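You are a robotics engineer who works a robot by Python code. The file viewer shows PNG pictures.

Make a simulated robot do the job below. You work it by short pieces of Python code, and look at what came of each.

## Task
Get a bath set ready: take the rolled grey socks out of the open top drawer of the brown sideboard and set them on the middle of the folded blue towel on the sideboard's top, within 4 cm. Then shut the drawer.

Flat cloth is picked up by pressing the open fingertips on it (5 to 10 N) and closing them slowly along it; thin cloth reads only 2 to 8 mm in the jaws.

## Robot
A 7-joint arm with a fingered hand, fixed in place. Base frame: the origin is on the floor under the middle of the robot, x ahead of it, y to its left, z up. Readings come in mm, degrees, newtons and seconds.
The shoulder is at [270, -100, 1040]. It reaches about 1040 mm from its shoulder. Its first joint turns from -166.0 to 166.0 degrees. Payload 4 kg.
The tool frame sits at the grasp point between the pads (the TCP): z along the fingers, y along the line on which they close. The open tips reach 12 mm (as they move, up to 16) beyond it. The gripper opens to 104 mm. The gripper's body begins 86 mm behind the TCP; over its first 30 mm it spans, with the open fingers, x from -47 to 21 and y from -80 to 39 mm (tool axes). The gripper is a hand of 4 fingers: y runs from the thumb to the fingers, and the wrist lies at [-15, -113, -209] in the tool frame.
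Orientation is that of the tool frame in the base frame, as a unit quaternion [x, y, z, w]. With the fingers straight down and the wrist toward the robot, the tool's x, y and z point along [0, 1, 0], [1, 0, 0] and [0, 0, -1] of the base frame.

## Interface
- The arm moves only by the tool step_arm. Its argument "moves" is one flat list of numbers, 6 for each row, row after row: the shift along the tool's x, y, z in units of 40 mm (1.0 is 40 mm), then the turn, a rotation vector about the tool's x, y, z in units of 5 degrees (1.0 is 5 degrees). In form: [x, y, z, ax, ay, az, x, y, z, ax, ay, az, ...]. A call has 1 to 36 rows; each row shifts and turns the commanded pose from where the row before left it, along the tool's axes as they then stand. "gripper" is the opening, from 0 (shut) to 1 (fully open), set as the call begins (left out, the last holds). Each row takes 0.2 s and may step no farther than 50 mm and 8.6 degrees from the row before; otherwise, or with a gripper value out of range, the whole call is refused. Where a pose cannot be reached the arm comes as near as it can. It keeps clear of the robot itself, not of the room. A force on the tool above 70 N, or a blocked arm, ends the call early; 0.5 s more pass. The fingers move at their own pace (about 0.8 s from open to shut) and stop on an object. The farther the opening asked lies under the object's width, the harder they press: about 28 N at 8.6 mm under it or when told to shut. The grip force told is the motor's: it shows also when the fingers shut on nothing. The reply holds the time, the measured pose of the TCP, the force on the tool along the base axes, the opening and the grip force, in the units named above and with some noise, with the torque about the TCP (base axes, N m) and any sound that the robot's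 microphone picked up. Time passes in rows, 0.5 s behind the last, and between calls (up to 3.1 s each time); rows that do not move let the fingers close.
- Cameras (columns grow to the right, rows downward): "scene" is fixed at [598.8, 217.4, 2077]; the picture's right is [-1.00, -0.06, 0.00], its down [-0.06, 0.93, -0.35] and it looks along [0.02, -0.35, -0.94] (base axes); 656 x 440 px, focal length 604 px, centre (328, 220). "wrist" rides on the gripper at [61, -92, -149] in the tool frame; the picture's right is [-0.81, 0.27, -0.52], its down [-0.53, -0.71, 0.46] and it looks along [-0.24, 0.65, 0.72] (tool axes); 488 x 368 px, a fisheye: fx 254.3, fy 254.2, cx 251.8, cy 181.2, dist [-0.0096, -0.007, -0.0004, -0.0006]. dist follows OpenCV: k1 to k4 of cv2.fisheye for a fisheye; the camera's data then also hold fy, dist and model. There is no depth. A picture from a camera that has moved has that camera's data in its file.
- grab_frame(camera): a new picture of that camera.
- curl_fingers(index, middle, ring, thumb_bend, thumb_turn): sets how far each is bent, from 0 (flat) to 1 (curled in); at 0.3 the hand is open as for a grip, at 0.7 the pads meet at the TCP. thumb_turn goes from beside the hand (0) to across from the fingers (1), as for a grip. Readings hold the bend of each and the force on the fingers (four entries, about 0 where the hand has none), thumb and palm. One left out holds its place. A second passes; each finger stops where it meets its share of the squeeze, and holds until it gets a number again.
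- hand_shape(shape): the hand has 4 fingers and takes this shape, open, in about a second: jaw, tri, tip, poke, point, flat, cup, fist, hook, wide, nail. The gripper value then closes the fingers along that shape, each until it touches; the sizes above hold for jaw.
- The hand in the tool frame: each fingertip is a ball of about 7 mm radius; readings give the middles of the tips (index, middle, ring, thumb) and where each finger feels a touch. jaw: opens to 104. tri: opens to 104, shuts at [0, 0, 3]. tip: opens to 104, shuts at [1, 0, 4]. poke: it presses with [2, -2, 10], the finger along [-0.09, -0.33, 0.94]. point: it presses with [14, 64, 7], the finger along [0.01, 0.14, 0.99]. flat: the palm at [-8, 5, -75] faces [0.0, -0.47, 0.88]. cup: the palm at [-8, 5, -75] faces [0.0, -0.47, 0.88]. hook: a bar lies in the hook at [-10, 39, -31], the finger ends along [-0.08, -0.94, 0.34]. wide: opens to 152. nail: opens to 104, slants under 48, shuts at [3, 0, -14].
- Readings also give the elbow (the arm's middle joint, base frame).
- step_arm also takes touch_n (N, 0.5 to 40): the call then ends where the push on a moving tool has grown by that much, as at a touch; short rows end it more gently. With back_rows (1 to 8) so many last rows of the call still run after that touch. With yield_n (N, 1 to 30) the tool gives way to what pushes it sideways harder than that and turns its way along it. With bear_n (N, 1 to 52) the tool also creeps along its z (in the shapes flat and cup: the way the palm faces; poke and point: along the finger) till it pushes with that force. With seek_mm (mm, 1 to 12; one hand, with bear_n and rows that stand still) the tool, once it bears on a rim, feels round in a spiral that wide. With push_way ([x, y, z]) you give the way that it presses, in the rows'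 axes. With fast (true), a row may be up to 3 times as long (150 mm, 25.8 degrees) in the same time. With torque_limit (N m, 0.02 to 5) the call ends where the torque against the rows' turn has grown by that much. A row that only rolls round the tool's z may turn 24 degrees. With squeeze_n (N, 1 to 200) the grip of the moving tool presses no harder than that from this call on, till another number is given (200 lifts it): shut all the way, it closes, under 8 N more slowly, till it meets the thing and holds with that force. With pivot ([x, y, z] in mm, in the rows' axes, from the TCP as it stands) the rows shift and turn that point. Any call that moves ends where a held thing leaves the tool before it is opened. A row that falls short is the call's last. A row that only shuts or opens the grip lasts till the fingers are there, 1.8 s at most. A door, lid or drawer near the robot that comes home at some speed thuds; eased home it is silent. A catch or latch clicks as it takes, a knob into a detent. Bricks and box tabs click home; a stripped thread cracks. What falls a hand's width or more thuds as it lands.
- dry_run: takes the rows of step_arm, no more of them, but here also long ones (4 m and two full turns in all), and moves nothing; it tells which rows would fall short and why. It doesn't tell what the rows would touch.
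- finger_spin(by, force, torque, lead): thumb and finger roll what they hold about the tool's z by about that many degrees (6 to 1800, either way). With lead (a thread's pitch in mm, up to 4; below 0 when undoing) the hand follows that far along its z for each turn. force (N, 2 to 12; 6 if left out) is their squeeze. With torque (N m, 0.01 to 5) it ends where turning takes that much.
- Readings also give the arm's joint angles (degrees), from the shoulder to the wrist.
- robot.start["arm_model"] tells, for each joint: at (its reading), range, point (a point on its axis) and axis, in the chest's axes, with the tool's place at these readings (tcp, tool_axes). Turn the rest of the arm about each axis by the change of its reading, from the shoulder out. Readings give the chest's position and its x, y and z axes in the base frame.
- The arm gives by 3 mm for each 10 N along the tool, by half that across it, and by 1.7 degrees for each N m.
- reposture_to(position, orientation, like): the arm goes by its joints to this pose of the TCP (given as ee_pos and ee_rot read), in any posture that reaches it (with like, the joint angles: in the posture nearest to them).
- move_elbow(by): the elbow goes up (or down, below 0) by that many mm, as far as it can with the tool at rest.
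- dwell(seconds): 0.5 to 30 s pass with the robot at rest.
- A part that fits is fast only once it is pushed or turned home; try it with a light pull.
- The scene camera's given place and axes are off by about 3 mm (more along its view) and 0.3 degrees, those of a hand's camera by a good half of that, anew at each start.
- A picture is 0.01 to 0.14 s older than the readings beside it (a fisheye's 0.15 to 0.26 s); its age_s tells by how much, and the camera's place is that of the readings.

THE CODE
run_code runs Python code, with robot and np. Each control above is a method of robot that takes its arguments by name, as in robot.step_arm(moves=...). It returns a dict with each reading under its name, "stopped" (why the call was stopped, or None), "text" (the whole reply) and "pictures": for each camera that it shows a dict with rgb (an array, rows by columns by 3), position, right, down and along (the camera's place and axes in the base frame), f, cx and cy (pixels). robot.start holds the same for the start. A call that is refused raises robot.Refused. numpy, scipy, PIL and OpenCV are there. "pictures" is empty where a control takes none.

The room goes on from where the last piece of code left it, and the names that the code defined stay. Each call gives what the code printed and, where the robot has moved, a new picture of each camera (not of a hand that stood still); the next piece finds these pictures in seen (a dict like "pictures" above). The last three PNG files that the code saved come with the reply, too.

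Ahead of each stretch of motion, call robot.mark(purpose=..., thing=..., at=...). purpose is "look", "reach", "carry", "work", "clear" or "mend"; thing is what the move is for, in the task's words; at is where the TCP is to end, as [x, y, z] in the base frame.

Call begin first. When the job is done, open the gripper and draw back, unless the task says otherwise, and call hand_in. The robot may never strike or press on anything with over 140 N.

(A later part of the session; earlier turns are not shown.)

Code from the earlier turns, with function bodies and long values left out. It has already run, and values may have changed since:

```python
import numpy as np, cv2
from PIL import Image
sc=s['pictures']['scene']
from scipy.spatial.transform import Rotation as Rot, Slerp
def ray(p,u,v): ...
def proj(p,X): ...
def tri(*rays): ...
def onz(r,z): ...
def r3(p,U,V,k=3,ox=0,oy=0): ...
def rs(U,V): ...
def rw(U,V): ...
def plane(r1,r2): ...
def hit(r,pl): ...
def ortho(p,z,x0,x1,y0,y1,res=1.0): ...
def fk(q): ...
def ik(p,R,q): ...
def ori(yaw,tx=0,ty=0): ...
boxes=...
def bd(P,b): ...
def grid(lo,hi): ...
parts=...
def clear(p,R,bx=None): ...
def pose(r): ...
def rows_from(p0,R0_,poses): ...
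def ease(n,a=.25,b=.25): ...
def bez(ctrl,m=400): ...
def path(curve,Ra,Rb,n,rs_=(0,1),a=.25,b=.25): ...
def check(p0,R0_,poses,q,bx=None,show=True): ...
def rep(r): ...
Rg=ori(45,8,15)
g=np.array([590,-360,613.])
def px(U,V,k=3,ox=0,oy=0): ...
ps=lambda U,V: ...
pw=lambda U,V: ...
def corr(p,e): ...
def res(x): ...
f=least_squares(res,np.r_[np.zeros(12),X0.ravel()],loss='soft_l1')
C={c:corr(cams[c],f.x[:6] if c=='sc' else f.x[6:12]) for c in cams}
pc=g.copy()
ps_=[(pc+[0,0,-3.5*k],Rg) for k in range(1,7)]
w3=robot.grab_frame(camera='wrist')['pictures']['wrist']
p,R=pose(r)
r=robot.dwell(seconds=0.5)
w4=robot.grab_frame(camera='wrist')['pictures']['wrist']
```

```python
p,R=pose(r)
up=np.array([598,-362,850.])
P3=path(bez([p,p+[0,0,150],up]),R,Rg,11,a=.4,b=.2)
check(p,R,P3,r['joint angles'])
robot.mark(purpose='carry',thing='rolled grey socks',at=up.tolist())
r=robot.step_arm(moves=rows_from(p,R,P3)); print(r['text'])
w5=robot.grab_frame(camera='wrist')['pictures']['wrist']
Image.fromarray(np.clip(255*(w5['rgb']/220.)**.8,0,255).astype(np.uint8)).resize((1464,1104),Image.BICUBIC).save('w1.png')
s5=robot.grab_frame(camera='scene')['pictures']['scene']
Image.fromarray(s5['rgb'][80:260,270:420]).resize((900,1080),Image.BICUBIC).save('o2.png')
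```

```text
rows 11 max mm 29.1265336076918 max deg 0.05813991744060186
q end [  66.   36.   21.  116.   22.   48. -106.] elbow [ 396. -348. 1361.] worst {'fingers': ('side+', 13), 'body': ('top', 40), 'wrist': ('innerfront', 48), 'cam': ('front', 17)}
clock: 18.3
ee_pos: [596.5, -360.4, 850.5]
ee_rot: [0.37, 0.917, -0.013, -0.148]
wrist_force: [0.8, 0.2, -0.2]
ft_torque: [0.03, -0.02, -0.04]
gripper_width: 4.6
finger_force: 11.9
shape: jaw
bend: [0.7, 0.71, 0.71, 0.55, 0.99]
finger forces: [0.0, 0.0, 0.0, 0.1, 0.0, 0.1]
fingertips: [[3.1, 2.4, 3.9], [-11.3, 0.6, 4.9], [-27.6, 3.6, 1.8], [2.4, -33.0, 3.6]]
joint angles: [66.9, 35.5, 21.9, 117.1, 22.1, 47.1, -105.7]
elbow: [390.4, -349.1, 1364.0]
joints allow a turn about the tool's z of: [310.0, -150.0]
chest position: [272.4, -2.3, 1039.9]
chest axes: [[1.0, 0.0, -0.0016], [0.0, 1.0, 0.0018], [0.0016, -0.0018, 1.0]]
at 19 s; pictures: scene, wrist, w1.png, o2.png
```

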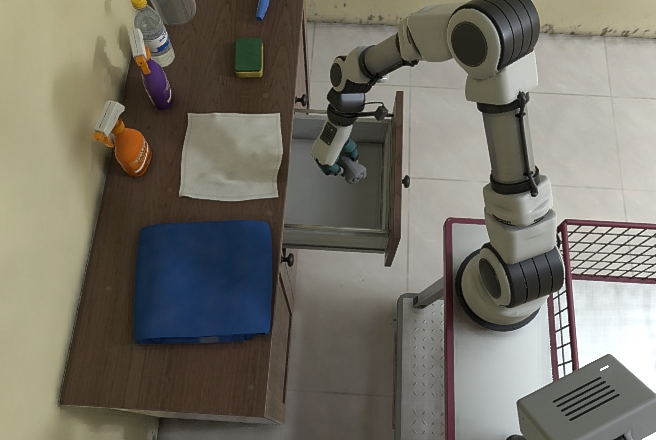

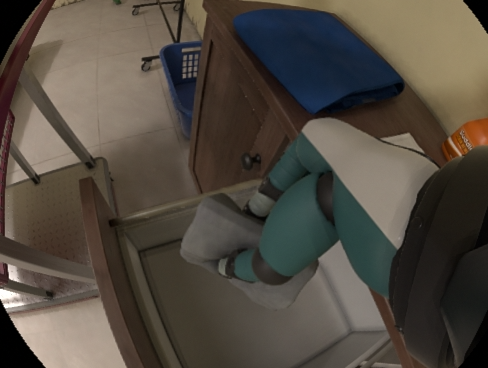

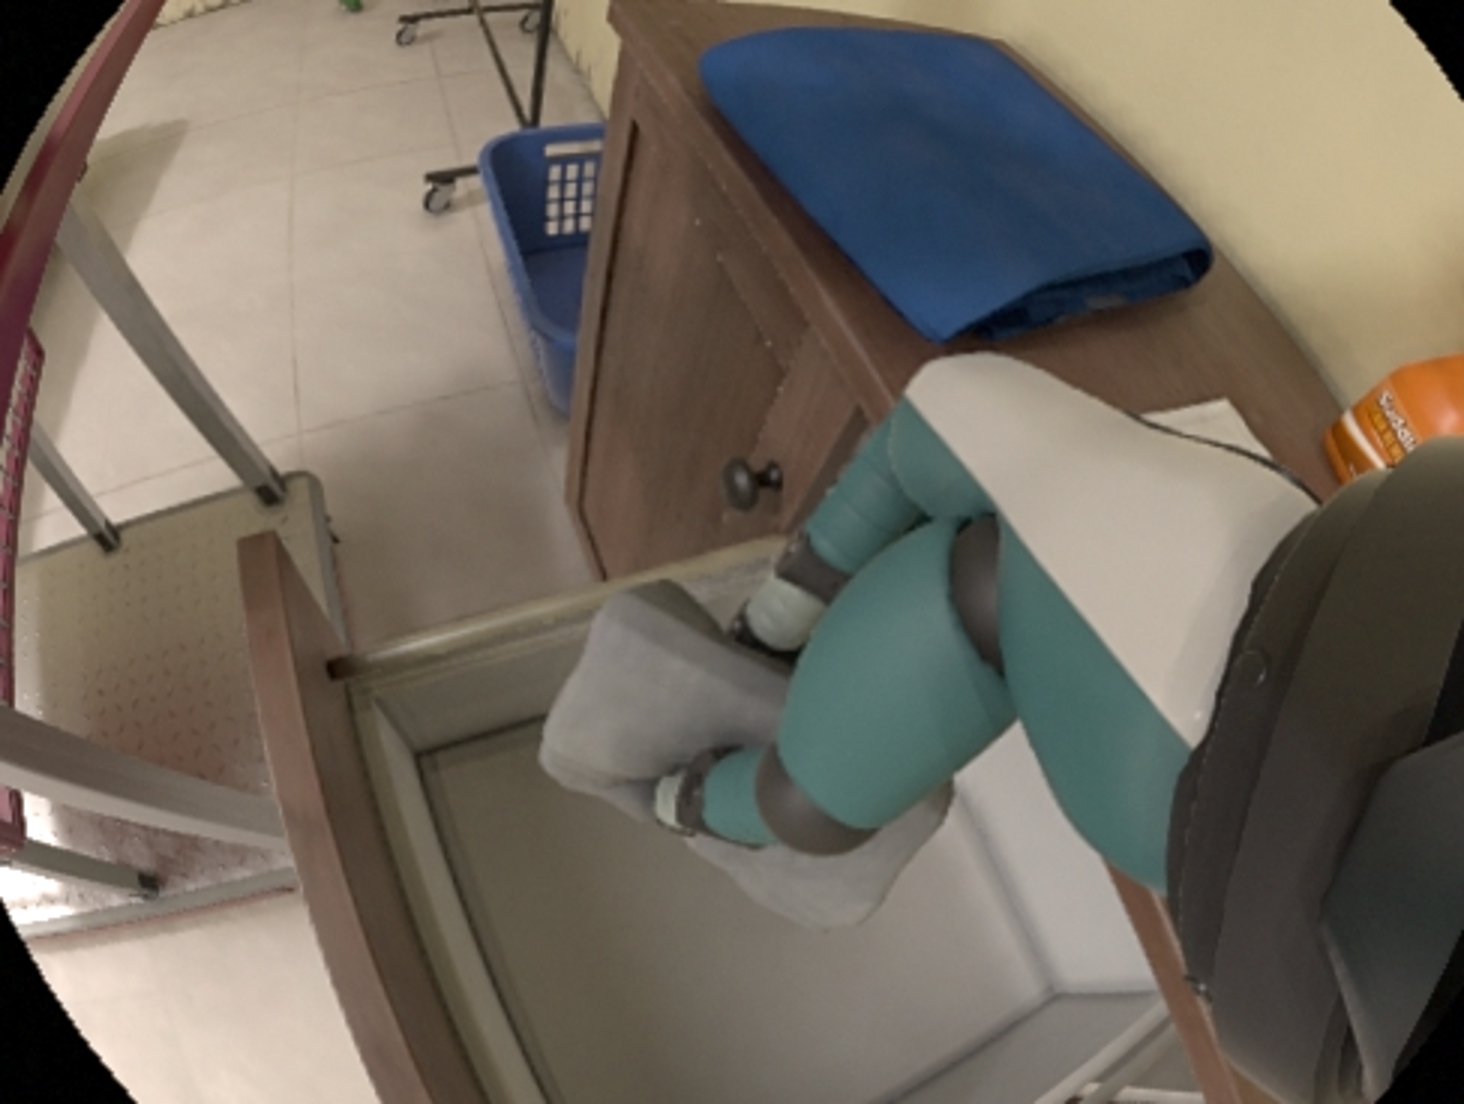

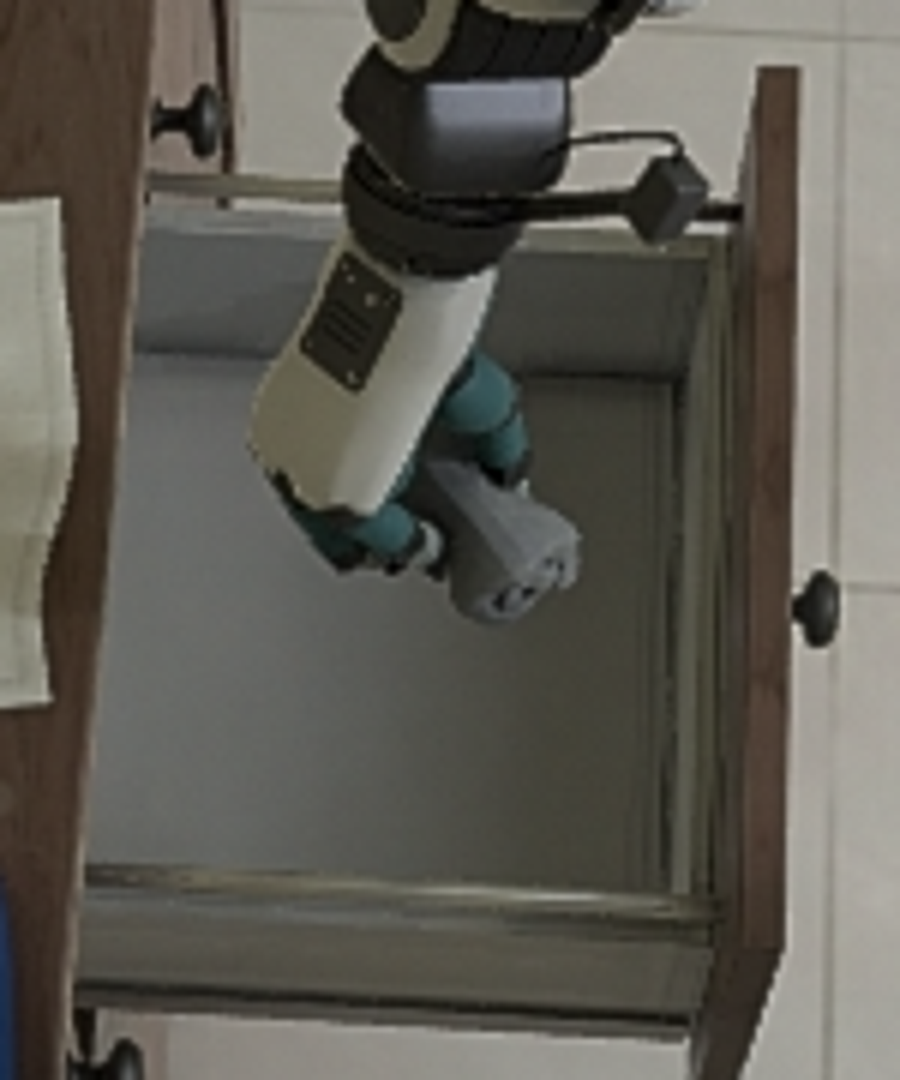

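```python
ew=f.x[6:12]; es=f.x[:6]
W5=corr(w5,ew); W1=C['w1']; WR=C['wr']; SC=C['sc']
# top layer's edge on the -y side: curve in w5, intersected with the scene's view of the same edge
pl=plane(r3(SC,470,673),r3(SC,760,660))
for q in [(945,338),(1000,303),(1040,286),(1100,272),(1150,260),(1195,249)]: print('edge',hit(r3(W5,*q),pl))
for q in [(1030,205),(1100,184),(1180,183),(1250,188)]: print('edge w1',hit(r3(W1,*q),pl))
print('far+y',tri(r3(W5,1000,40),r3(SC,410,1015)),'near+y',tri(r3(W5,702,68),r3(SC,808,998),r3(WR,338,70)))
print('top corner',tri(r3(W5,612,5),r3(SC,795,1250),r3(WR,224,40)))
print('cloth',tri(r3(W5,1226,399),r3(SC,538,586),r3(WR,678,150)))
print('dknob',tri(r3(W5,738,484),r3(SC,868,778),r3(WR,447,297)))
print('front top',tri(r3(W5,238,539),r3(SC,1201,713),r3(WR,320,403)))
rgb=sc['rgb'].astype(int); m=((rgb[...,2]>rgb[...,0]+20)&(rgb[...,2]>rgb[...,1]+8)).astype(np.uint8); m[:200]=0; m[:,300:]=0
cn=max(cv2.findContours(m,cv2.RETR_EXTERNAL,cv2.CHAIN_APPROX_NONE)[0],key=cv2.contourArea)[:,0]
for z in (815,830):
    Wp=np.array([onz(ray(SC,*u),z)[:2] for u in cn],np.float32); M=cv2.moments(Wp); print(z,M['m10']/M['m00'],M['m01']/M['m00'],cv2.minAreaRect(Wp))
```

```text
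edge [ 751.9 -243.6  819.1]
edge [ 785.  -235.7  829.9]
edge [ 813.6 -230.7  834.4]
edge [ 867. -224.  836.]
edge [ 921.8 -216.9  838.3]
edge [ 982.7 -208.8  841.4]
edge w1 [ 765.8 -240.7  822.5]
edge w1 [ 811.  -231.6  832.8]
edge w1 [ 882.9 -221.8  837.1]
edge w1 [ 972.2 -210.4  840.3]
far+y (array([995. ,  38.4, 846.9]), [3.0, 3.0]) near+y (array([733. ,   3.6, 813. ]), [2.8, 4.0, 1.9])
top corner (array([726.5, 170.3, 788. ]), [3.1, 2.7, 2.7])
cloth (array([ 968.2, -296.9,  795.3]), [2.9, 0.3, 3.0])
dknob (array([ 714. , -203. ,  654.8]), [2.2, 1.0, 1.9])
front top (array([ 457.6, -236. ,  773.3]), [2.1, 0.9, 2.7])
815 880.7444565508629 -99.32085782626898 ((880.406005859375, -98.29617309570312), (293.0310363769531, 268.10235595703125), 5.527595520019531)
830 877.371183542646 -95.53952775006273 ((877.1287841796875, -94.64863586425781), (289.5476379394531, 264.9320983886719), 5.36916971206665)
at 19 s; pictures: none, as the robot has not moved
```

```python
boxes['towel']=([730,-245,795],[1030,40,842])
p,R=pose(r); Rp=ori(45,8,15)
tgt=np.array([887,-88,855.]); pre=tgt+[0,0,22]
P4=path(bez([p,p+[40,35,95],[875,-100,965],pre]),R,Rp,14,a=.25,b=.35)
check(p,R,P4,r['joint angles'])
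robot.mark(purpose='carry',thing='rolled grey socks',at=tgt.tolist())
r=robot.step_arm(moves=rows_from(p,R,P4)); rep(r)
w6=robot.grab_frame(camera='wrist')['pictures']['wrist']
if r['stopped'] is None:
    r=robot.step_arm(moves=rows_from(pre,Rp,[(pre+(tgt-pre)*k/5,Rp) for k in range(1,6)]),touch_n=2); print(r['text'])
w7=robot.grab_frame(camera='wrist')['pictures']['wrist']
Image.fromarray(np.clip(255*(w7['rgb']/220.)**.8,0,255).astype(np.uint8)).resize((1464,1104),Image.BICUBIC).save('w1.png')
s5=robot.grab_frame(camera='scene')['pictures']['scene']
Image.fromarray(s5['rgb'][190:370,110:300]).resize((1140,1080),Image.BICUBIC).save('o2.png')
```

```text
rows 14 max mm 40.146724100479226 max deg 0.01745709025009609
q end [ 25.  46.  24.  91.  22.  42. -66.] elbow [ 574. -225. 1309.] worst {'fingers': ('towel', 8), 'body': ('towel', 100), 'wrist': ('towel', 107), 'cam': ('towel', 181)}
stopped None
clock 22.1
ee_pos [888.9, -91.7, 875.8]
ee_rot [0.37, 0.917, -0.012, -0.149]
wrist_force [-0.9, 0.7, 0.4]
ft_torque [-0.01, 0.0, -0.03]
gripper_width 4.6
finger_force 12.3
finger forces [0.0, 0.0, 0.0, 0.1, 0.1, 0.1]
fingertips [[3.1, 2.4, 3.9], [-11.3, 0.6, 4.9], [-27.6, 3.6, 1.8], [2.4, -33.0, 3.6]]
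joint angles [25.7, 45.7, 24.7, 90.7, 21.8, 41.8, -65.7]
elbow [575.4, -225.6, 1310.1]
clock: 23.6
ee_pos: [888.5, -91.0, 874.4]
ee_rot: [0.37, 0.917, -0.013, -0.148]
wrist_force: [-0.9, 0.7, 1.3]
ft_torque: [0.01, 0.03, 0.01]
gripper_width: 4.6
finger_force: 11.9
shape: jaw
bend: [0.7, 0.71, 0.71, 0.55, 0.99]
finger forces: [0.1, 0.0, 0.0, 0.0, 0.0, 0.1]
fingertips: [[3.1, 2.4, 3.9], [-10.7, 0.0, 4.1], [-27.6, 3.6, 1.8], [2.3, -31.2, 4.2]]
joint angles: [25.7, 45.8, 24.7, 90.8, 21.8, 41.6, -65.7]
elbow: [574.8, -228.0, 1309.1]
joints allow a turn about the tool's z of: [190.0, -100.0]
chest position: [271.5, -0.5, 1039.4]
chest axes: [[1.0, 0.0, -0.0019], [0.0, 1.0, 0.0012], [0.0019, -0.0012, 1.0]]
stopped in row 2: the force on the tool changed by as much as was asked; the commanded pose now lies on the row's line, as far along as the tool got
at 25 s; pictures: scene, wrist, w1.png, o2.png
```

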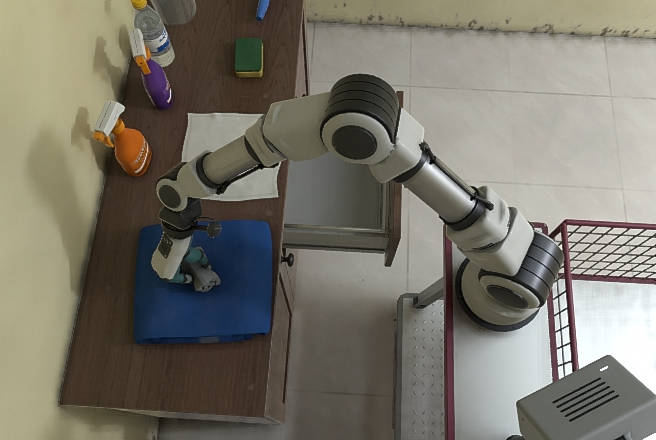

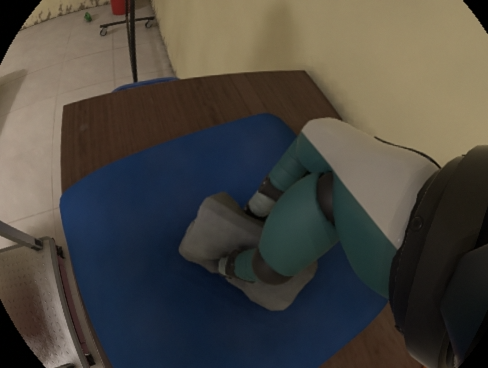

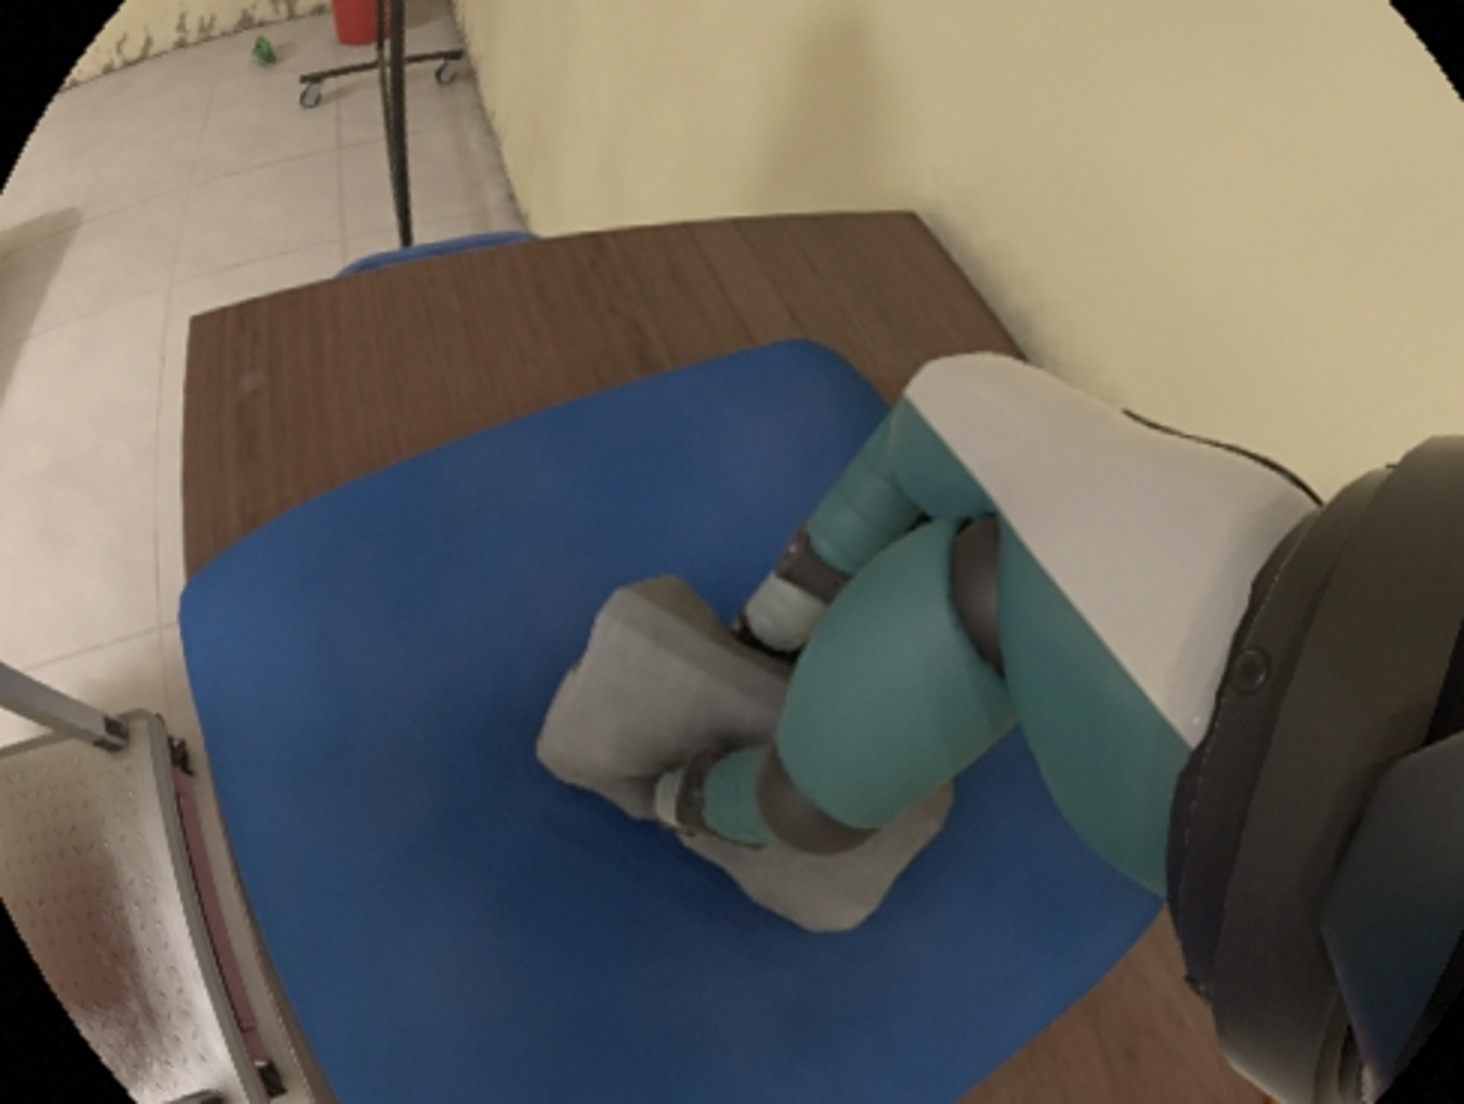

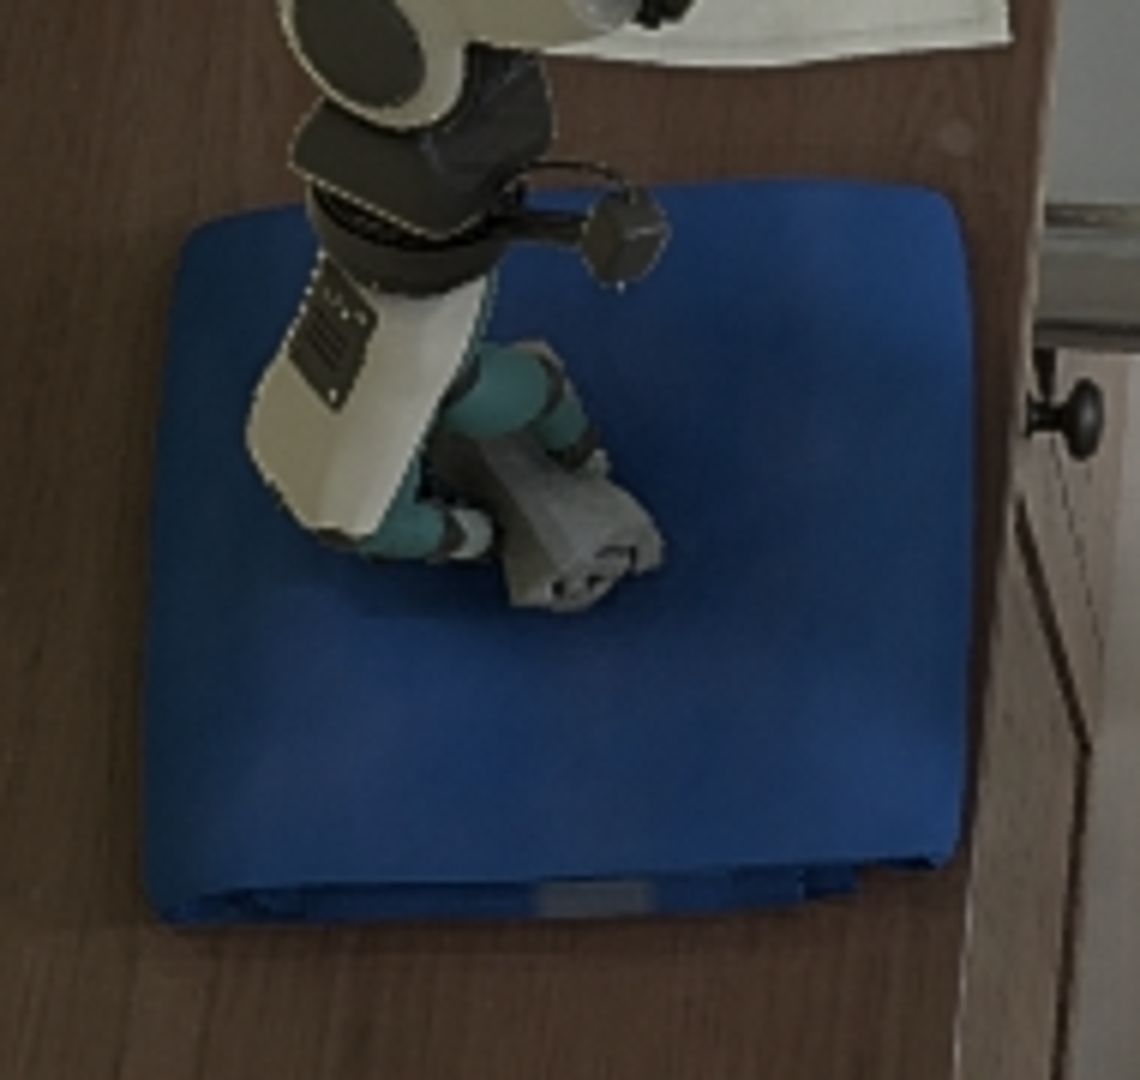

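```python
d=robot.dwell(seconds=1.0); print(d['text'])
W7=corr(w7,ew)
# towel top edge on +y side
pl=plane(r3(SC,220,893,6,110,190),r3(SC,800,867,6,110,190))
for q in [(200,570),(300,503),(420,454),(560,405),(700,361),(790,340)]: print('edge +y',hit(r3(W7,*q),pl))
print('top corners',tri(r3(W7,191,316),r3(SC,795,1250),r3(W5,612,5)),tri(r3(W7,915,211),r3(SC,178,1215)))
print('sock corner',tri(r3(W7,672,577),r3(SC,512,604,6,110,190)),tri(r3(W7,538,752),r3(SC,662,555,6,110,190)))
ims=[cv2.resize(np.clip(255*(w['rgb'][175:330,160:335]/170.)**.8,0,255).astype(np.uint8),None,fx=3.6,fy=3.6,interpolation=cv2.INTER_CUBIC) for w in (w5,w6,w7)]
Image.fromarray(np.hstack(ims)).save('o1.png')
```

```text
clock: 29.8
ee_pos: [888.4, -90.9, 874.7]
ee_rot: [0.371, 0.916, -0.014, -0.149]
wrist_force: [-0.1, 1.1, 2.6]
mean force: [-0.66, 1.2, 2.02]
ft_torque: [-0.05, 0.03, -0.01]
gripper_width: 4.6
finger_force: 12.3
shape: jaw
bend: [0.7, 0.71, 0.71, 0.55, 0.99]
finger forces: [0.0, 0.1, 0.0, 0.1, 0.0, 0.0]
fingertips: [[4.8, 2.8, 4.8], [-10.7, 0.0, 4.1], [-27.6, 3.6, 1.8], [2.6, -30.9, 4.0]]
joint angles: [25.7, 45.8, 24.7, 90.8, 21.8, 41.7, -65.7]
elbow: [574.1, -225.7, 1311.5]
chest position: [271.4, -0.5, 1039.4]
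chest axes: [[1.0, 0.0, -0.0018], [0.0, 1.0, 0.0011], [0.0018, -0.0011, 1.0]]
edge +y [743.1  10.8 825. ]
edge +y [785.7  17.5 836.4]
edge +y [829.   22.6 838.5]
edge +y [879.3  28.4 839.8]
edge +y [934.   34.7 841.3]
edge +y [974.5  38.9 840. ]
top corners (array([725.9, 171.8, 792.3]), [2.5, 2.0, 3.4]) (array([1146.6,  174.7,  790.4]), [2.7, 2.7])
sock corner (array([881.6, -58.7, 876.2]), [0.2, 0.2]) (array([837.7, -84.9, 851.8]), [0.0, 0.0])
at 30 s; pictures: scene, wrist, o1.png
```

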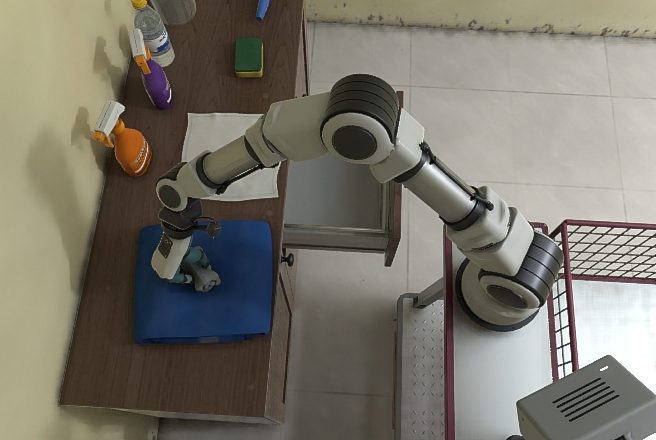

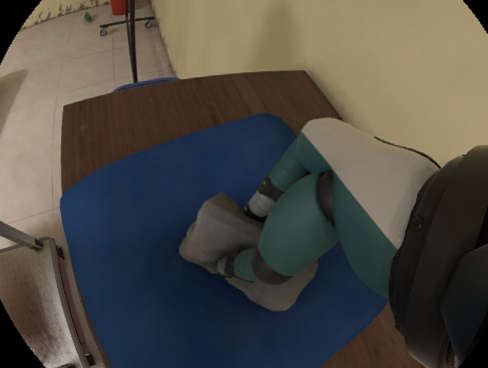

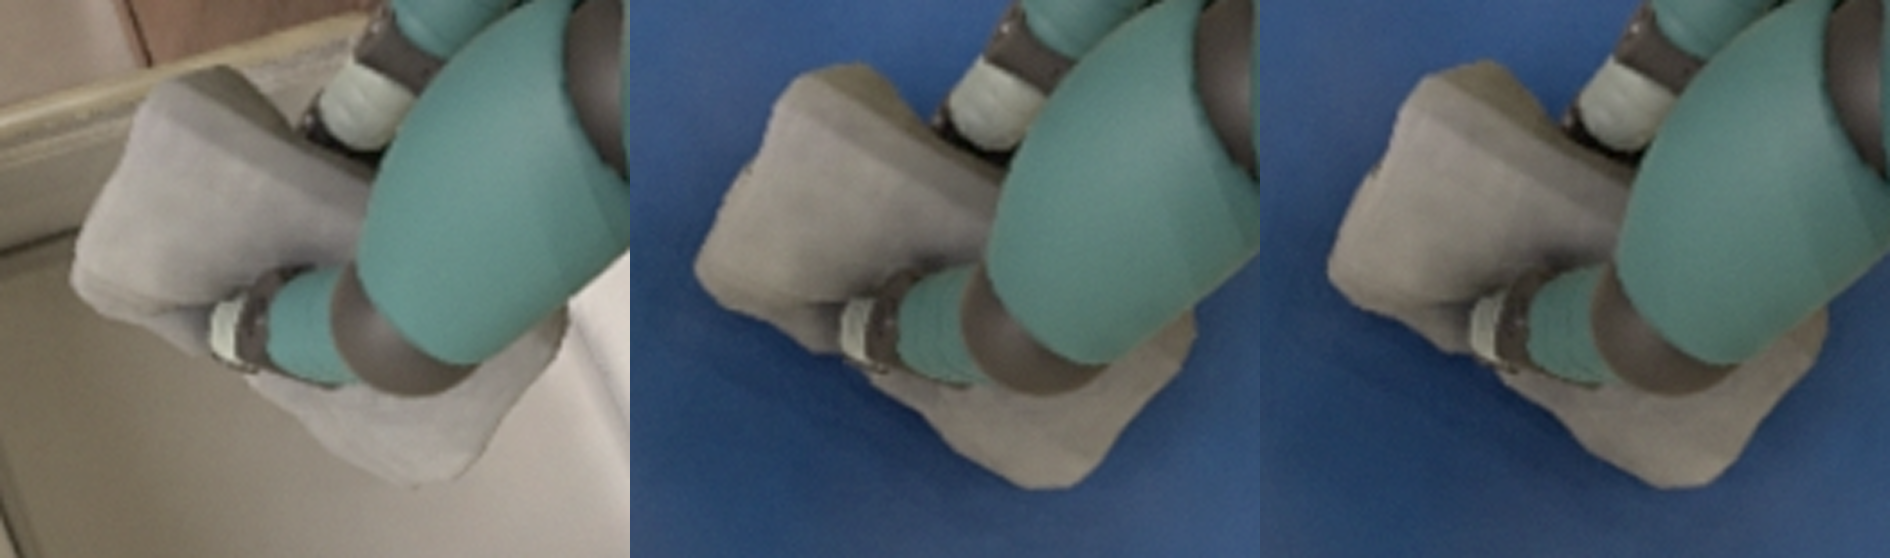

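```python
p,R=pose(d)
ret=np.array([835,-135,975.])
P5=[(p,R)]*4+path(bez([p,p+[-4,-4,75],ret]),R,ori(40,10,12),6,(.4,1),a=.45,b=.25)
check(p,R,P5,d['joint angles'])
robot.mark(purpose='clear',thing='rolled grey socks',at=ret.tolist())
r=robot.step_arm(moves=rows_from(p,R,P5),gripper=0.88); print(r['text'])
s5=robot.grab_frame(camera='scene')['pictures']['scene']
Image.fromarray(s5['rgb'][190:370,110:300]).resize((1140,1080),Image.BICUBIC).save('o2.png')
```

```text
rows 10 max mm 28.374601600727367 max deg 2.1033178551992564
q end [ 31.  31.  24.  99.  23.  46. -63.] elbow [ 491. -213. 1385.] worst {'fingers': ('towel', 5), 'body': ('towel', 97), 'wrist': ('towel', 105), 'cam': ('towel', 179)}
clock: 33.4
ee_pos: [833.6, -134.4, 973.9]
ee_rot: [0.411, 0.902, -0.035, -0.128]
wrist_force: [0.3, -0.8, 0.1]
ft_torque: [0.02, 0.0, -0.01]
gripper_width: 93.7
finger_force: 0.1
shape: jaw
bend: [0.35, 0.35, 0.34, 0.35, 0.98]
finger forces: [0.0, 0.0, 0.0, 0.1, 0.1, 0.1]
fingertips: [[5.6, 49.4, 6.2], [-11.9, 53.1, 4.1], [-27.7, 54.1, 0.2], [0.4, -54.3, 3.2]]
joint angles: [31.1, 30.2, 24.2, 99.7, 22.6, 45.2, -63.1]
elbow: [486.3, -213.1, 1385.8]
joints allow a turn about the tool's z of: [200.0, -110.0]
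chest position: [271.3, -0.5, 1039.5]
chest axes: [[1.0, 0.0002, -0.0017], [-0.0002, 1.0, 0.0012], [0.0017, -0.0012, 1.0]]
at 33 s; pictures: scene, wrist, o2.png
```

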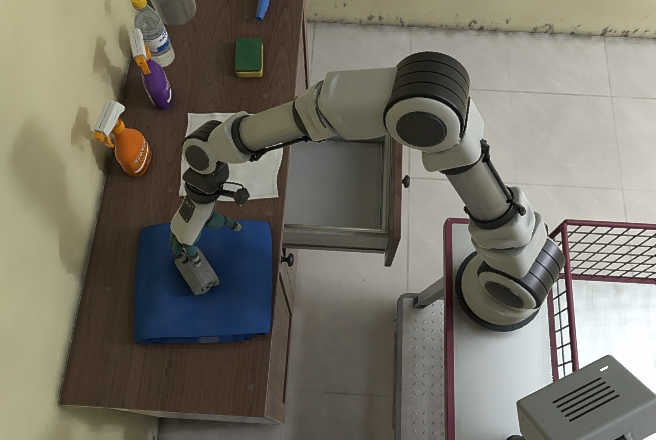

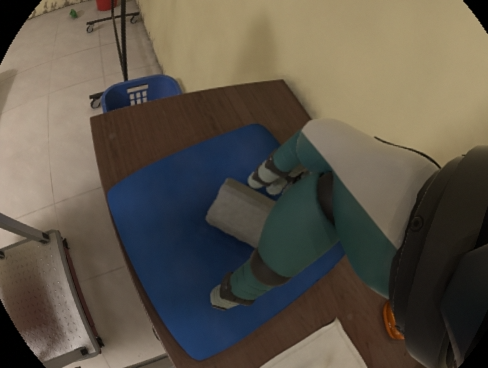

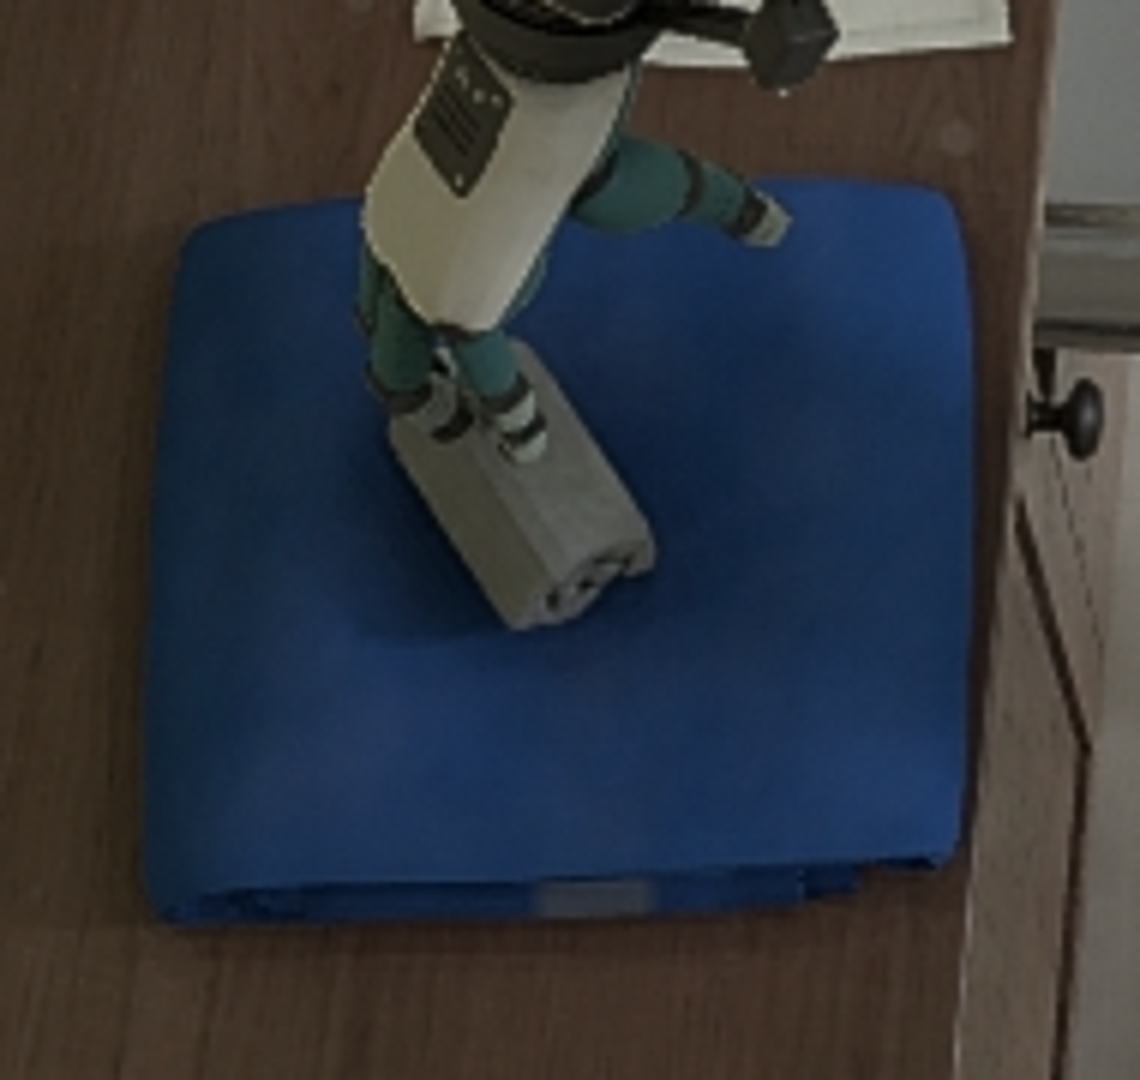

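```python
print('socks',[onz(r3(SC,522,485,6,110,190),z) for z in (855,865,875)])
print('cart',[onz(r3(SC,*q),855) for q in [(1335,660),(1968,678),(1335,1300)]])
p,R=pose(r)
boxes['knob']=([426,-447,640],[460,-412,675]); boxes['cart']=([-500,-262,0],[372,300,865]); boxes['socks']=([830,-150,830],[930,-50,895])
boxes['front']=([456,-631,546],[478,-234,777])
parts['fingers']=(np.array([[6,7,4],[-11,7,4],[-27,8,0],[0,-8,3],[6,25,-25],[-30,25,-25],[10,32,-50],[-35,32,-50],[10,30,-85],[-35,30,-85],[0,-30,-25],[0,-50,-60]]),9)
def armclear(q):
    pts=fk(q)[2]; L=np.vstack([np.linspace(pts[1],pts[3],8)[3:],np.linspace(pts[3],pts[5],10)])
    d={n:bd(L,b).min()-60 for n,b in boxes.items()}; n=min(d,key=d.get); return n,round(d[n])
for yaw,tilt in [(0,50),(15,50),(25,50),(15,42)]:
    Rq=ori(yaw,-tilt,0); A=np.array([425,-430,712.])
    cv_=bez([p,[640,-330,1010],[400,-450,960],[385,-440,760],A])
    P6=path(cv_,R,Rq,22,(0,.85),a=.2,b=.3)
    print(yaw,tilt,Rq.apply([0,0,1]).round(2)); q=check(p,R,P6,r['joint angles'])
    qq=np.array(r['joint angles']); ac=[]
    for a_,b_ in P6: qq=ik(a_,b_,qq); ac.append((armclear(qq),qq.round().tolist()))
    print(min(ac,key=lambda t:t[0][1]), np.array([t[1] for t in ac]).min(0),np.array([t[1] for t in ac]).max(0))
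    for x in np.linspace(425,725,8): qq=ik(np.array([x,-430,712.]),Rq,qq)
    print('end',qq.round(),armclear(qq),clear(np.array([725,-430,712.]),Rq,{'top':boxes['top']}))
    print(robot.dry_run(moves=rows_from(p,R,P6+[(np.array([x,-430,712.]),Rq) for x in np.linspace(460,735,8)]))['text'])
```

```text
socks [array([ 888.9, -105.9,  855. ]), array([ 886.5, -103.2,  865. ]), array([ 884.2, -100.6,  875. ])]
cart [array([ 370.6, -253.4,  855. ]), array([ -83.4, -269.3,  855. ]), array([372. , 182.3, 855. ])]
0 50 [ 0.77  0.   -0.64]
rows 22 max mm 37.73273846409773 max deg 4.902912425283568
q end [ 120.   75.   17.  123.   69.   65. -190.] elbow [  67. -466. 1116.] worst {'fingers': ('front', 14), 'body': ('front', 75), 'wrist': ('knob', 101), 'cam': ('cart', 78)}
(('cart', 123), [120.0, 75.0, 17.0, 123.0, 69.0, 65.0, -190.0]) [  32.   16.   17.  100.   23.   35. -190.] [122.  75.  41. 142.  78.  68. -64.]
end [  96.   86.   40.  115.  105.   49. -205.] ('front', -46) {'fingers': ('top', 7), 'body': ('top', 38), 'wrist': ('top', 77), 'cam': ('top', 149)}
would fall short: row 27, 28, 29, 30 (row 27: the arm would meet the robot's body; short by 17.0 mm and 0.0 degrees; another posture of the arm reaches the last pose)
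fingertips at the last pose, as now bent (base frame): [[773.0, -425.0, 746.0], [774.0, -442.0, 751.0], [771.0, -457.0, 754.0], [704.0, -430.0, 669.0]]
15 50 [ 0.74  0.2  -0.64]
rows 22 max mm 37.734099167728914 max deg 4.41699731152284
q end [ 117.   74.   18.  115.   54.   68. -176.] elbow [  91. -478. 1120.] worst {'fingers': ('front', 10), 'body': ('front', 62), 'wrist': ('knob', 97), 'cam': ('cart', 129)}
(('cart', 149), [117.0, 74.0, 18.0, 115.0, 54.0, 68.0, -176.0]) [  32.   19.   18.  100.   23.   38. -176.] [119.  74.  40. 136.  67.  71. -65.]
end [  94.   84.   39.  106.   79.   47. -179.] ('front', -45) {'fingers': ('top', -1), 'body': ('top', 24), 'wrist': ('top', 69), 'cam': ('top', 159)}
every row is in reach
fingertips at the last pose, as now bent (base frame): [[770.0, -416.0, 746.0], [776.0, -432.0, 750.0], [777.0, -447.0, 753.0], [706.0, -438.0, 669.0]]
25 50 [ 0.69  0.32 -0.64]
rows 22 max mm 37.73187278680983 max deg 4.17730122208107
q end [ 114.   74.   19.  110.   45.   71. -169.] elbow [ 113. -488. 1118.] worst {'fingers': ('front', 6), 'body': ('front', 52), 'wrist': ('front', 91), 'cam': ('cart', 160)}
(('cart', 148), [114.0, 74.0, 19.0, 110.0, 45.0, 71.0, -169.0]) [  32.   20.   19.  100.   23.   40. -169.] [116.  74.  39. 132.  60.  75. -65.]
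end [  90.   83.   37.   99.   65.   53. -166.] ('front', -37) {'fingers': ('top', -3), 'body': ('top', 14), 'wrist': ('top', 59), 'cam': ('top', 159)}
every row is in reach
fingertips at the last pose, as now bent (base frame): [[767.0, -410.0, 746.0], [775.0, -425.0, 750.0], [779.0, -440.0, 754.0], [707.0, -444.0, 669.0]]
15 42 [ 0.65  0.17 -0.74]
rows 22 max mm 37.73372708864048 max deg 3.9500658855264685
q end [ 114.   69.   17.  119.   57.   62. -177.] elbow [ 110. -477. 1155.] worst {'fingers': ('front', 9), 'body': ('front', 53), 'wrist': ('front', 94), 'cam': ('cart', 128)}
(('cart', 164), [114.0, 69.0, 17.0, 119.0, 57.0, 62.0, -177.0]) [  32.   17.   17.  100.   23.   39. -177.] [116.  69.  37. 136.  65.  66. -64.]
end [  91.   79.   38.  109.   84.   42. -180.] ('front', -23) {'fingers': ('top', -5), 'body': ('top', 12), 'wrist': ('top', 60), 'cam': ('top', 151)}
every row is in reach
fingertips at the last pose, as now bent (base frame): [[775.0, -415.0, 741.0], [781.0, -431.0, 745.0], [783.0, -446.0, 748.0], [700.0, -440.0, 674.0]]
at 33 s; pictures: scene, wrist
```

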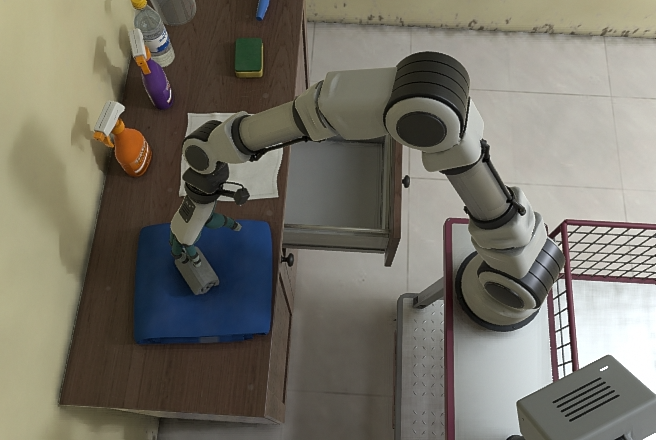

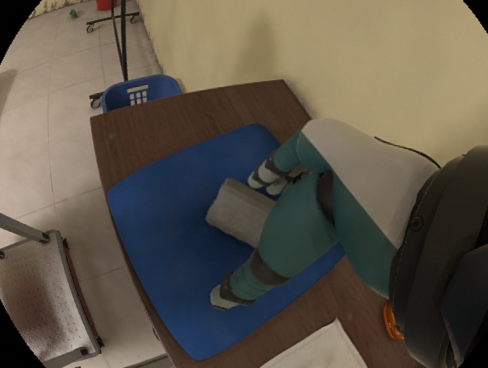

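```python
ax7=np.array([0,.603,.798])
res_=[]
for yaw in (0,10,20):
  for tilt in (35,45,55):
    for roll in (-60,-40,-25,25,40,60):
        Rq=ori(yaw,-tilt,0)*Rot.from_rotvec(ax7*np.radians(roll)); A=np.array([425,-432,705.])
        qq=np.array(r['joint angles'])
        for a_,b_ in path(bez([p,[640,-330,1010],[400,-450,960],[385,-440,760],A]),R,Rq,8,(0,.85)): qq=ik(a_,b_,qq)
        qa=qq.copy()
        for x in np.linspace(425,725,4): qq=ik(np.array([x,-432,705.]),Rq,qq)
        W=Rq.apply(parts['fingers'][0]); tipx=W[:4,0].max(); kn=W[4:,0].max()
        E=np.array([739-7-tipx,-432,705.]); c=clear(E,Rq,{'top':boxes['top']}); c2=clear(E-[281,0,0],Rq,{'knob':boxes['knob']})
        if min(qa[6],qq[6])>-160: print(yaw,tilt,roll,'turn',round(np.degrees((R.inv()*Rq).magnitude())),qa.round(),qq.round(),'tip lead',round(tipx-kn),'top',c['fingers'][1],c['body'][1],'knob',c2['fingers'][1],Rq.apply([0,0,1]).round(2))
```

```text
0 35 60 turn 97 [ 113.   70.   13.  123.   76.   57. -129.] [  90.   78.   35.  113.  113.   41. -141.] tip lead 7 top 21 24 knob 1 [ 0.67  0.52 -0.53]
0 45 60 turn 100 [ 116.   76.   14.  118.   71.   65. -128.] [  94.   86.   37.  110.  104.   47. -140.] tip lead 10 top 25 35 knob 1 [ 0.75  0.52 -0.41]
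0 55 40 turn 92 [ 121.   81.   18.  115.   65.   69. -146.] [  98.   93.   41.  108.   94.   50. -159.] tip lead 13 top 20 45 knob 11 [ 0.81  0.39 -0.43]
0 55 60 turn 103 [ 119.   82.   16.  113.   67.   72. -127.] [  96.   93.   39.  106.   94.   53. -137.] tip lead 12 top 30 47 knob 2 [ 0.81  0.52 -0.27]
10 35 40 turn 75 [ 111.   68.   15.  119.   65.   57. -140.] [  89.   77.   36.  108.   94.   37. -144.] tip lead 1 top 8 11 knob 10 [ 0.54  0.49 -0.68]
10 35 60 turn 89 [ 109.   69.   12.  117.   66.   59. -121.] [  87.   77.   33.  107.   94.   40. -123.] tip lead 2 top 15 12 knob 1 [ 0.57  0.63 -0.53]
10 45 40 turn 80 [ 114.   74.   16.  115.   61.   65. -140.] [  92.   83.   37.  105.   87.   45. -144.] tip lead 4 top 11 25 knob 10 [ 0.65  0.51 -0.57]
10 45 60 turn 92 [ 112.   75.   13.  113.   63.   67. -121.] [  90.   83.   34.  104.   88.   48. -123.] tip lead 5 top 23 24 knob 1 [ 0.65  0.64 -0.41]
10 55 25 turn 80 [ 119.   80.   19.  112.   56.   71. -153.] [  96.   90.   40.  103.   80.   50. -159.] tip lead 8 top 16 36 knob 13 [ 0.76  0.39 -0.52]
10 55 40 turn 86 [ 117.   80.   17.  110.   57.   73. -139.] [  94.   90.   38.  101.   81.   53. -143.] tip lead 7 top 18 38 knob 11 [ 0.73  0.52 -0.43]
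10 55 60 turn 96 [ 114.   81.   15.  108.   59.   75. -120.] [  91.   90.   35.   99.   82.   56. -123.] tip lead 6 top 28 37 knob 1 [ 0.71  0.65 -0.27]
20 35 25 turn 59 [ 109.   67.   16.  116.   54.   59. -148.] [  86.   76.   34.  103.   75.   40. -143.] tip lead -4 top 1 3 knob 15 [ 0.47  0.44 -0.77]
20 35 40 turn 67 [ 108.   68.   14.  114.   55.   60. -133.] [  85.   76.   32.  102.   76.   43. -128.] tip lead -4 top 2 3 knob 9 [ 0.45  0.58 -0.68]
20 35 60 turn 81 [ 105.   69.   11.  112.   57.   63. -115.] [  82.   76.   29.  100.   77.   46. -108.] tip lead -3 top 5 1 knob 1 [ 0.45  0.72 -0.53]
20 45 25 turn 66 [ 112.   73.   17.  111.   51.   67. -147.] [  89.   82.   36.  100.   72.   48. -145.] tip lead 1 top 8 14 knob 14 [ 0.58  0.48 -0.65]
20 45 40 turn 73 [ 110.   74.   15.  109.   53.   69. -133.] [  87.   82.   33.   98.   73.   50. -130.] tip lead -1 top 10 17 knob 9 [ 0.55  0.61 -0.57]
20 45 60 turn 85 [ 107.   75.   12.  107.   55.   71. -115.] [  85.   82.   30.   96.   75.   54. -110.] tip lead -1 top 16 13 knob 1 [ 0.52  0.75 -0.41]
20 55 25 turn 74 [ 115.   79.   19.  106.   49.   75. -147.] [  91.   88.   37.   96.   69.   56. -145.] tip lead 5 top 17 27 knob 13 [ 0.68  0.52 -0.52]
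20 55 40 turn 80 [ 112.   80.   17.  104.   51.   77. -133.] [  89.   88.   35.   94.   70.   58. -130.] tip lead 3 top 17 31 knob 10 [ 0.63  0.64 -0.43]
20 55 60 turn 90 [ 109.   81.   14.  102.   53.   79. -114.] [  86.   88.   32.   92.   72.   62. -110.] tip lead 1 top 26 28 knob 1 [ 0.58  0.77 -0.27]
at 33 s; pictures: none, as the robot has not moved
```

```python
Rq=ori(4,-54,0)*Rot.from_rotvec(ax7*np.radians(42)); A=np.array([424,-432,714.])
cv_=bez([p,[640,-350,1000],[390,-470,960],[380,-450,770],A])
P6=path(cv_,R,Rq,21,(0,.85),a=.2,b=.3)
q=check(p,R,P6,r['joint angles'])
qq=np.array(r['joint angles'])
for a_,b_ in P6:
    qq=ik(a_,b_,qq); print(a_.round(),qq.round(),armclear(qq),clear(a_,b_))
print(Rq.as_matrix().round(2)); print((Rq.apply(parts['fingers'][0])).round())
print(clear(np.array([724,-432,714.]),Rq,{'top':boxes['top']}),clear(np.array([443,-432,714.]),Rq,{'k':boxes['knob']}))
print(robot.dry_run(moves=rows_from(p,R,P6+[(np.array([x,-432,714.]),Rq) for x in np.linspace(460,740,8)]))['text'])
```

```text
rows 21 max mm 40.16986034329719 max deg 6.151979417228247
q end [ 117.   78.   15.  114.   64.   72. -142.] elbow [  85. -481. 1089.] worst {'fingers': ('front', 15), 'body': ('front', 71), 'wrist': ('knob', 93), 'cam': ('cart', 120)}
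[ 829. -140.  975.] [ 33.  30.  25. 100.  24.  45. -65.] ('socks', 250) {'fingers': ('socks', 63), 'body': ('socks', 147), 'wrist': ('socks', 159), 'cam': ('socks', 235)}
[ 814. -156.  976.] [ 37.  29.  26. 104.  28.  43. -69.] ('socks', 257) {'fingers': ('socks', 66), 'body': ('socks', 153), 'wrist': ('socks', 165), 'cam': ('socks', 242)}
[ 792. -179.  978.] [ 45.  27.  29. 109.  34.  41. -75.] ('cart', 271) {'fingers': ('socks', 79), 'body': ('socks', 164), 'wrist': ('socks', 178), 'cam': ('socks', 256)}
[ 764. -206.  980.] [ 54.  25.  33. 114.  42.  40. -84.] ('cart', 274) {'fingers': ('socks', 104), 'body': ('socks', 179), 'wrist': ('socks', 201), 'cam': ('towel', 276)}
[ 734. -233.  980.] [ 63.  24.  35. 119.  50.  41. -94.] ('cart', 276) {'fingers': ('towel', 123), 'body': ('socks', 202), 'wrist': ('towel', 207), 'cam': ('towel', 281)}
[ 704. -259.  979.] [  72.   23.   37.  123.   57.   43. -102.] ('cart', 277) {'fingers': ('towel', 125), 'body': ('towel', 221), 'wrist': ('towel', 217), 'cam': ('towel', 291)}
[ 672. -284.  977.] [  80.   23.   37.  127.   62.   46. -110.] ('cart', 276) {'fingers': ('towel', 135), 'body': ('towel', 231), 'wrist': ('towel', 233), 'cam': ('cart', 282)}
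[ 641. -308.  972.] [  86.   25.   36.  129.   66.   50. -116.] ('cart', 273) {'fingers': ('towel', 154), 'body': ('top', 241), 'wrist': ('top', 246), 'cam': ('cart', 254)}
[ 609. -331.  966.] [  92.   27.   34.  131.   67.   54. -121.] ('cart', 252) {'fingers': ('top', 173), 'body': ('front', 219), 'wrist': ('front', 226), 'cam': ('cart', 230)}
[ 576. -354.  957.] [  97.   30.   32.  132.   68.   58. -125.] ('cart', 237) {'fingers': ('top', 186), 'body': ('front', 195), 'wrist': ('front', 203), 'cam': ('cart', 211)}
[ 544. -374.  945.] [ 102.   33.   29.  132.   68.   61. -128.] ('front', 222) {'fingers': ('front', 164), 'body': ('front', 173), 'wrist': ('front', 182), 'cam': ('cart', 196)}
[ 512. -393.  929.] [ 106.   38.   27.  132.   67.   65. -130.] ('front', 212) {'fingers': ('front', 140), 'body': ('front', 155), 'wrist': ('front', 161), 'cam': ('cart', 184)}
[ 482. -411.  910.] [ 110.   43.   24.  130.   66.   68. -132.] ('cart', 206) {'fingers': ('front', 114), 'body': ('front', 143), 'wrist': ('front', 146), 'cam': ('cart', 172)}
[ 454. -425.  885.] [ 114.   49.   22.  128.   65.   70. -133.] ('cart', 194) {'fingers': ('front', 87), 'body': ('front', 135), 'wrist': ('front', 135), 'cam': ('cart', 158)}
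[ 430. -436.  854.] [ 116.   56.   19.  126.   65.   73. -135.] ('cart', 182) {'fingers': ('front', 58), 'body': ('front', 123), 'wrist': ('front', 129), 'cam': ('cart', 144)}
[ 414. -442.  819.] [ 119.   63.   18.  123.   65.   74. -136.] ('cart', 169) {'fingers': ('front', 36), 'body': ('front', 108), 'wrist': ('front', 128), 'cam': ('cart', 132)}
[ 407. -443.  783.] [ 119.   68.   16.  120.   64.   74. -138.] ('cart', 165) {'fingers': ('front', 32), 'body': ('front', 95), 'wrist': ('front', 128), 'cam': ('cart', 131)}
[ 408. -440.  753.] [ 118.   73.   15.  117.   64.   74. -139.] ('cart', 154) {'fingers': ('front', 30), 'body': ('front', 87), 'wrist': ('front', 125), 'cam': ('cart', 128)}
[ 415. -436.  731.] [ 118.   76.   15.  115.   64.   73. -141.] ('cart', 144) {'fingers': ('front', 24), 'body': ('front', 81), 'wrist': ('knob', 109), 'cam': ('cart', 125)}
[ 421. -433.  718.] [ 117.   78.   15.  115.   64.   72. -142.] ('cart', 138) {'fingers': ('front', 18), 'body': ('front', 74), 'wrist': ('knob', 97), 'cam': ('cart', 121)}
[ 424. -432.  714.] [ 117.   78.   15.  114.   64.   72. -142.] ('cart', 136) {'fingers': ('front', 15), 'body': ('front', 71), 'wrist': ('knob', 93), 'cam': ('cart', 120)}
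[[-0.06  0.63  0.78]
 [ 0.74 -0.49  0.46]
 [ 0.67  0.6  -0.43]]
[[  7.   3.   7.]
 [  8. -10.  -5.]
 [  7. -24. -13.]
 [ -3.   5.  -6.]
 [ -4. -19.  30.]
 [ -2. -46.   6.]
 [-19. -31.  48.]
 [-16. -65.  18.]
 [-48. -46.  62.]
 [-45. -80.  31.]
 [-38.   3.  -7.]
 [-78.  -3.  -4.]]
{'fingers': ('top', 13), 'body': ('top', 40), 'wrist': ('top', 84), 'cam': ('top', 151)} {'fingers': ('k', 18), 'body': ('k', 84), 'wrist': ('k', 76), 'cam': ('k', 158)}
every row is in reach
fingertips at the last pose, as now bent (base frame): [[776.0, -449.0, 745.0], [778.0, -465.0, 737.0], [777.0, -478.0, 729.0], [710.0, -404.0, 680.0]]
at 33 s; pictures: scene, wrist
```

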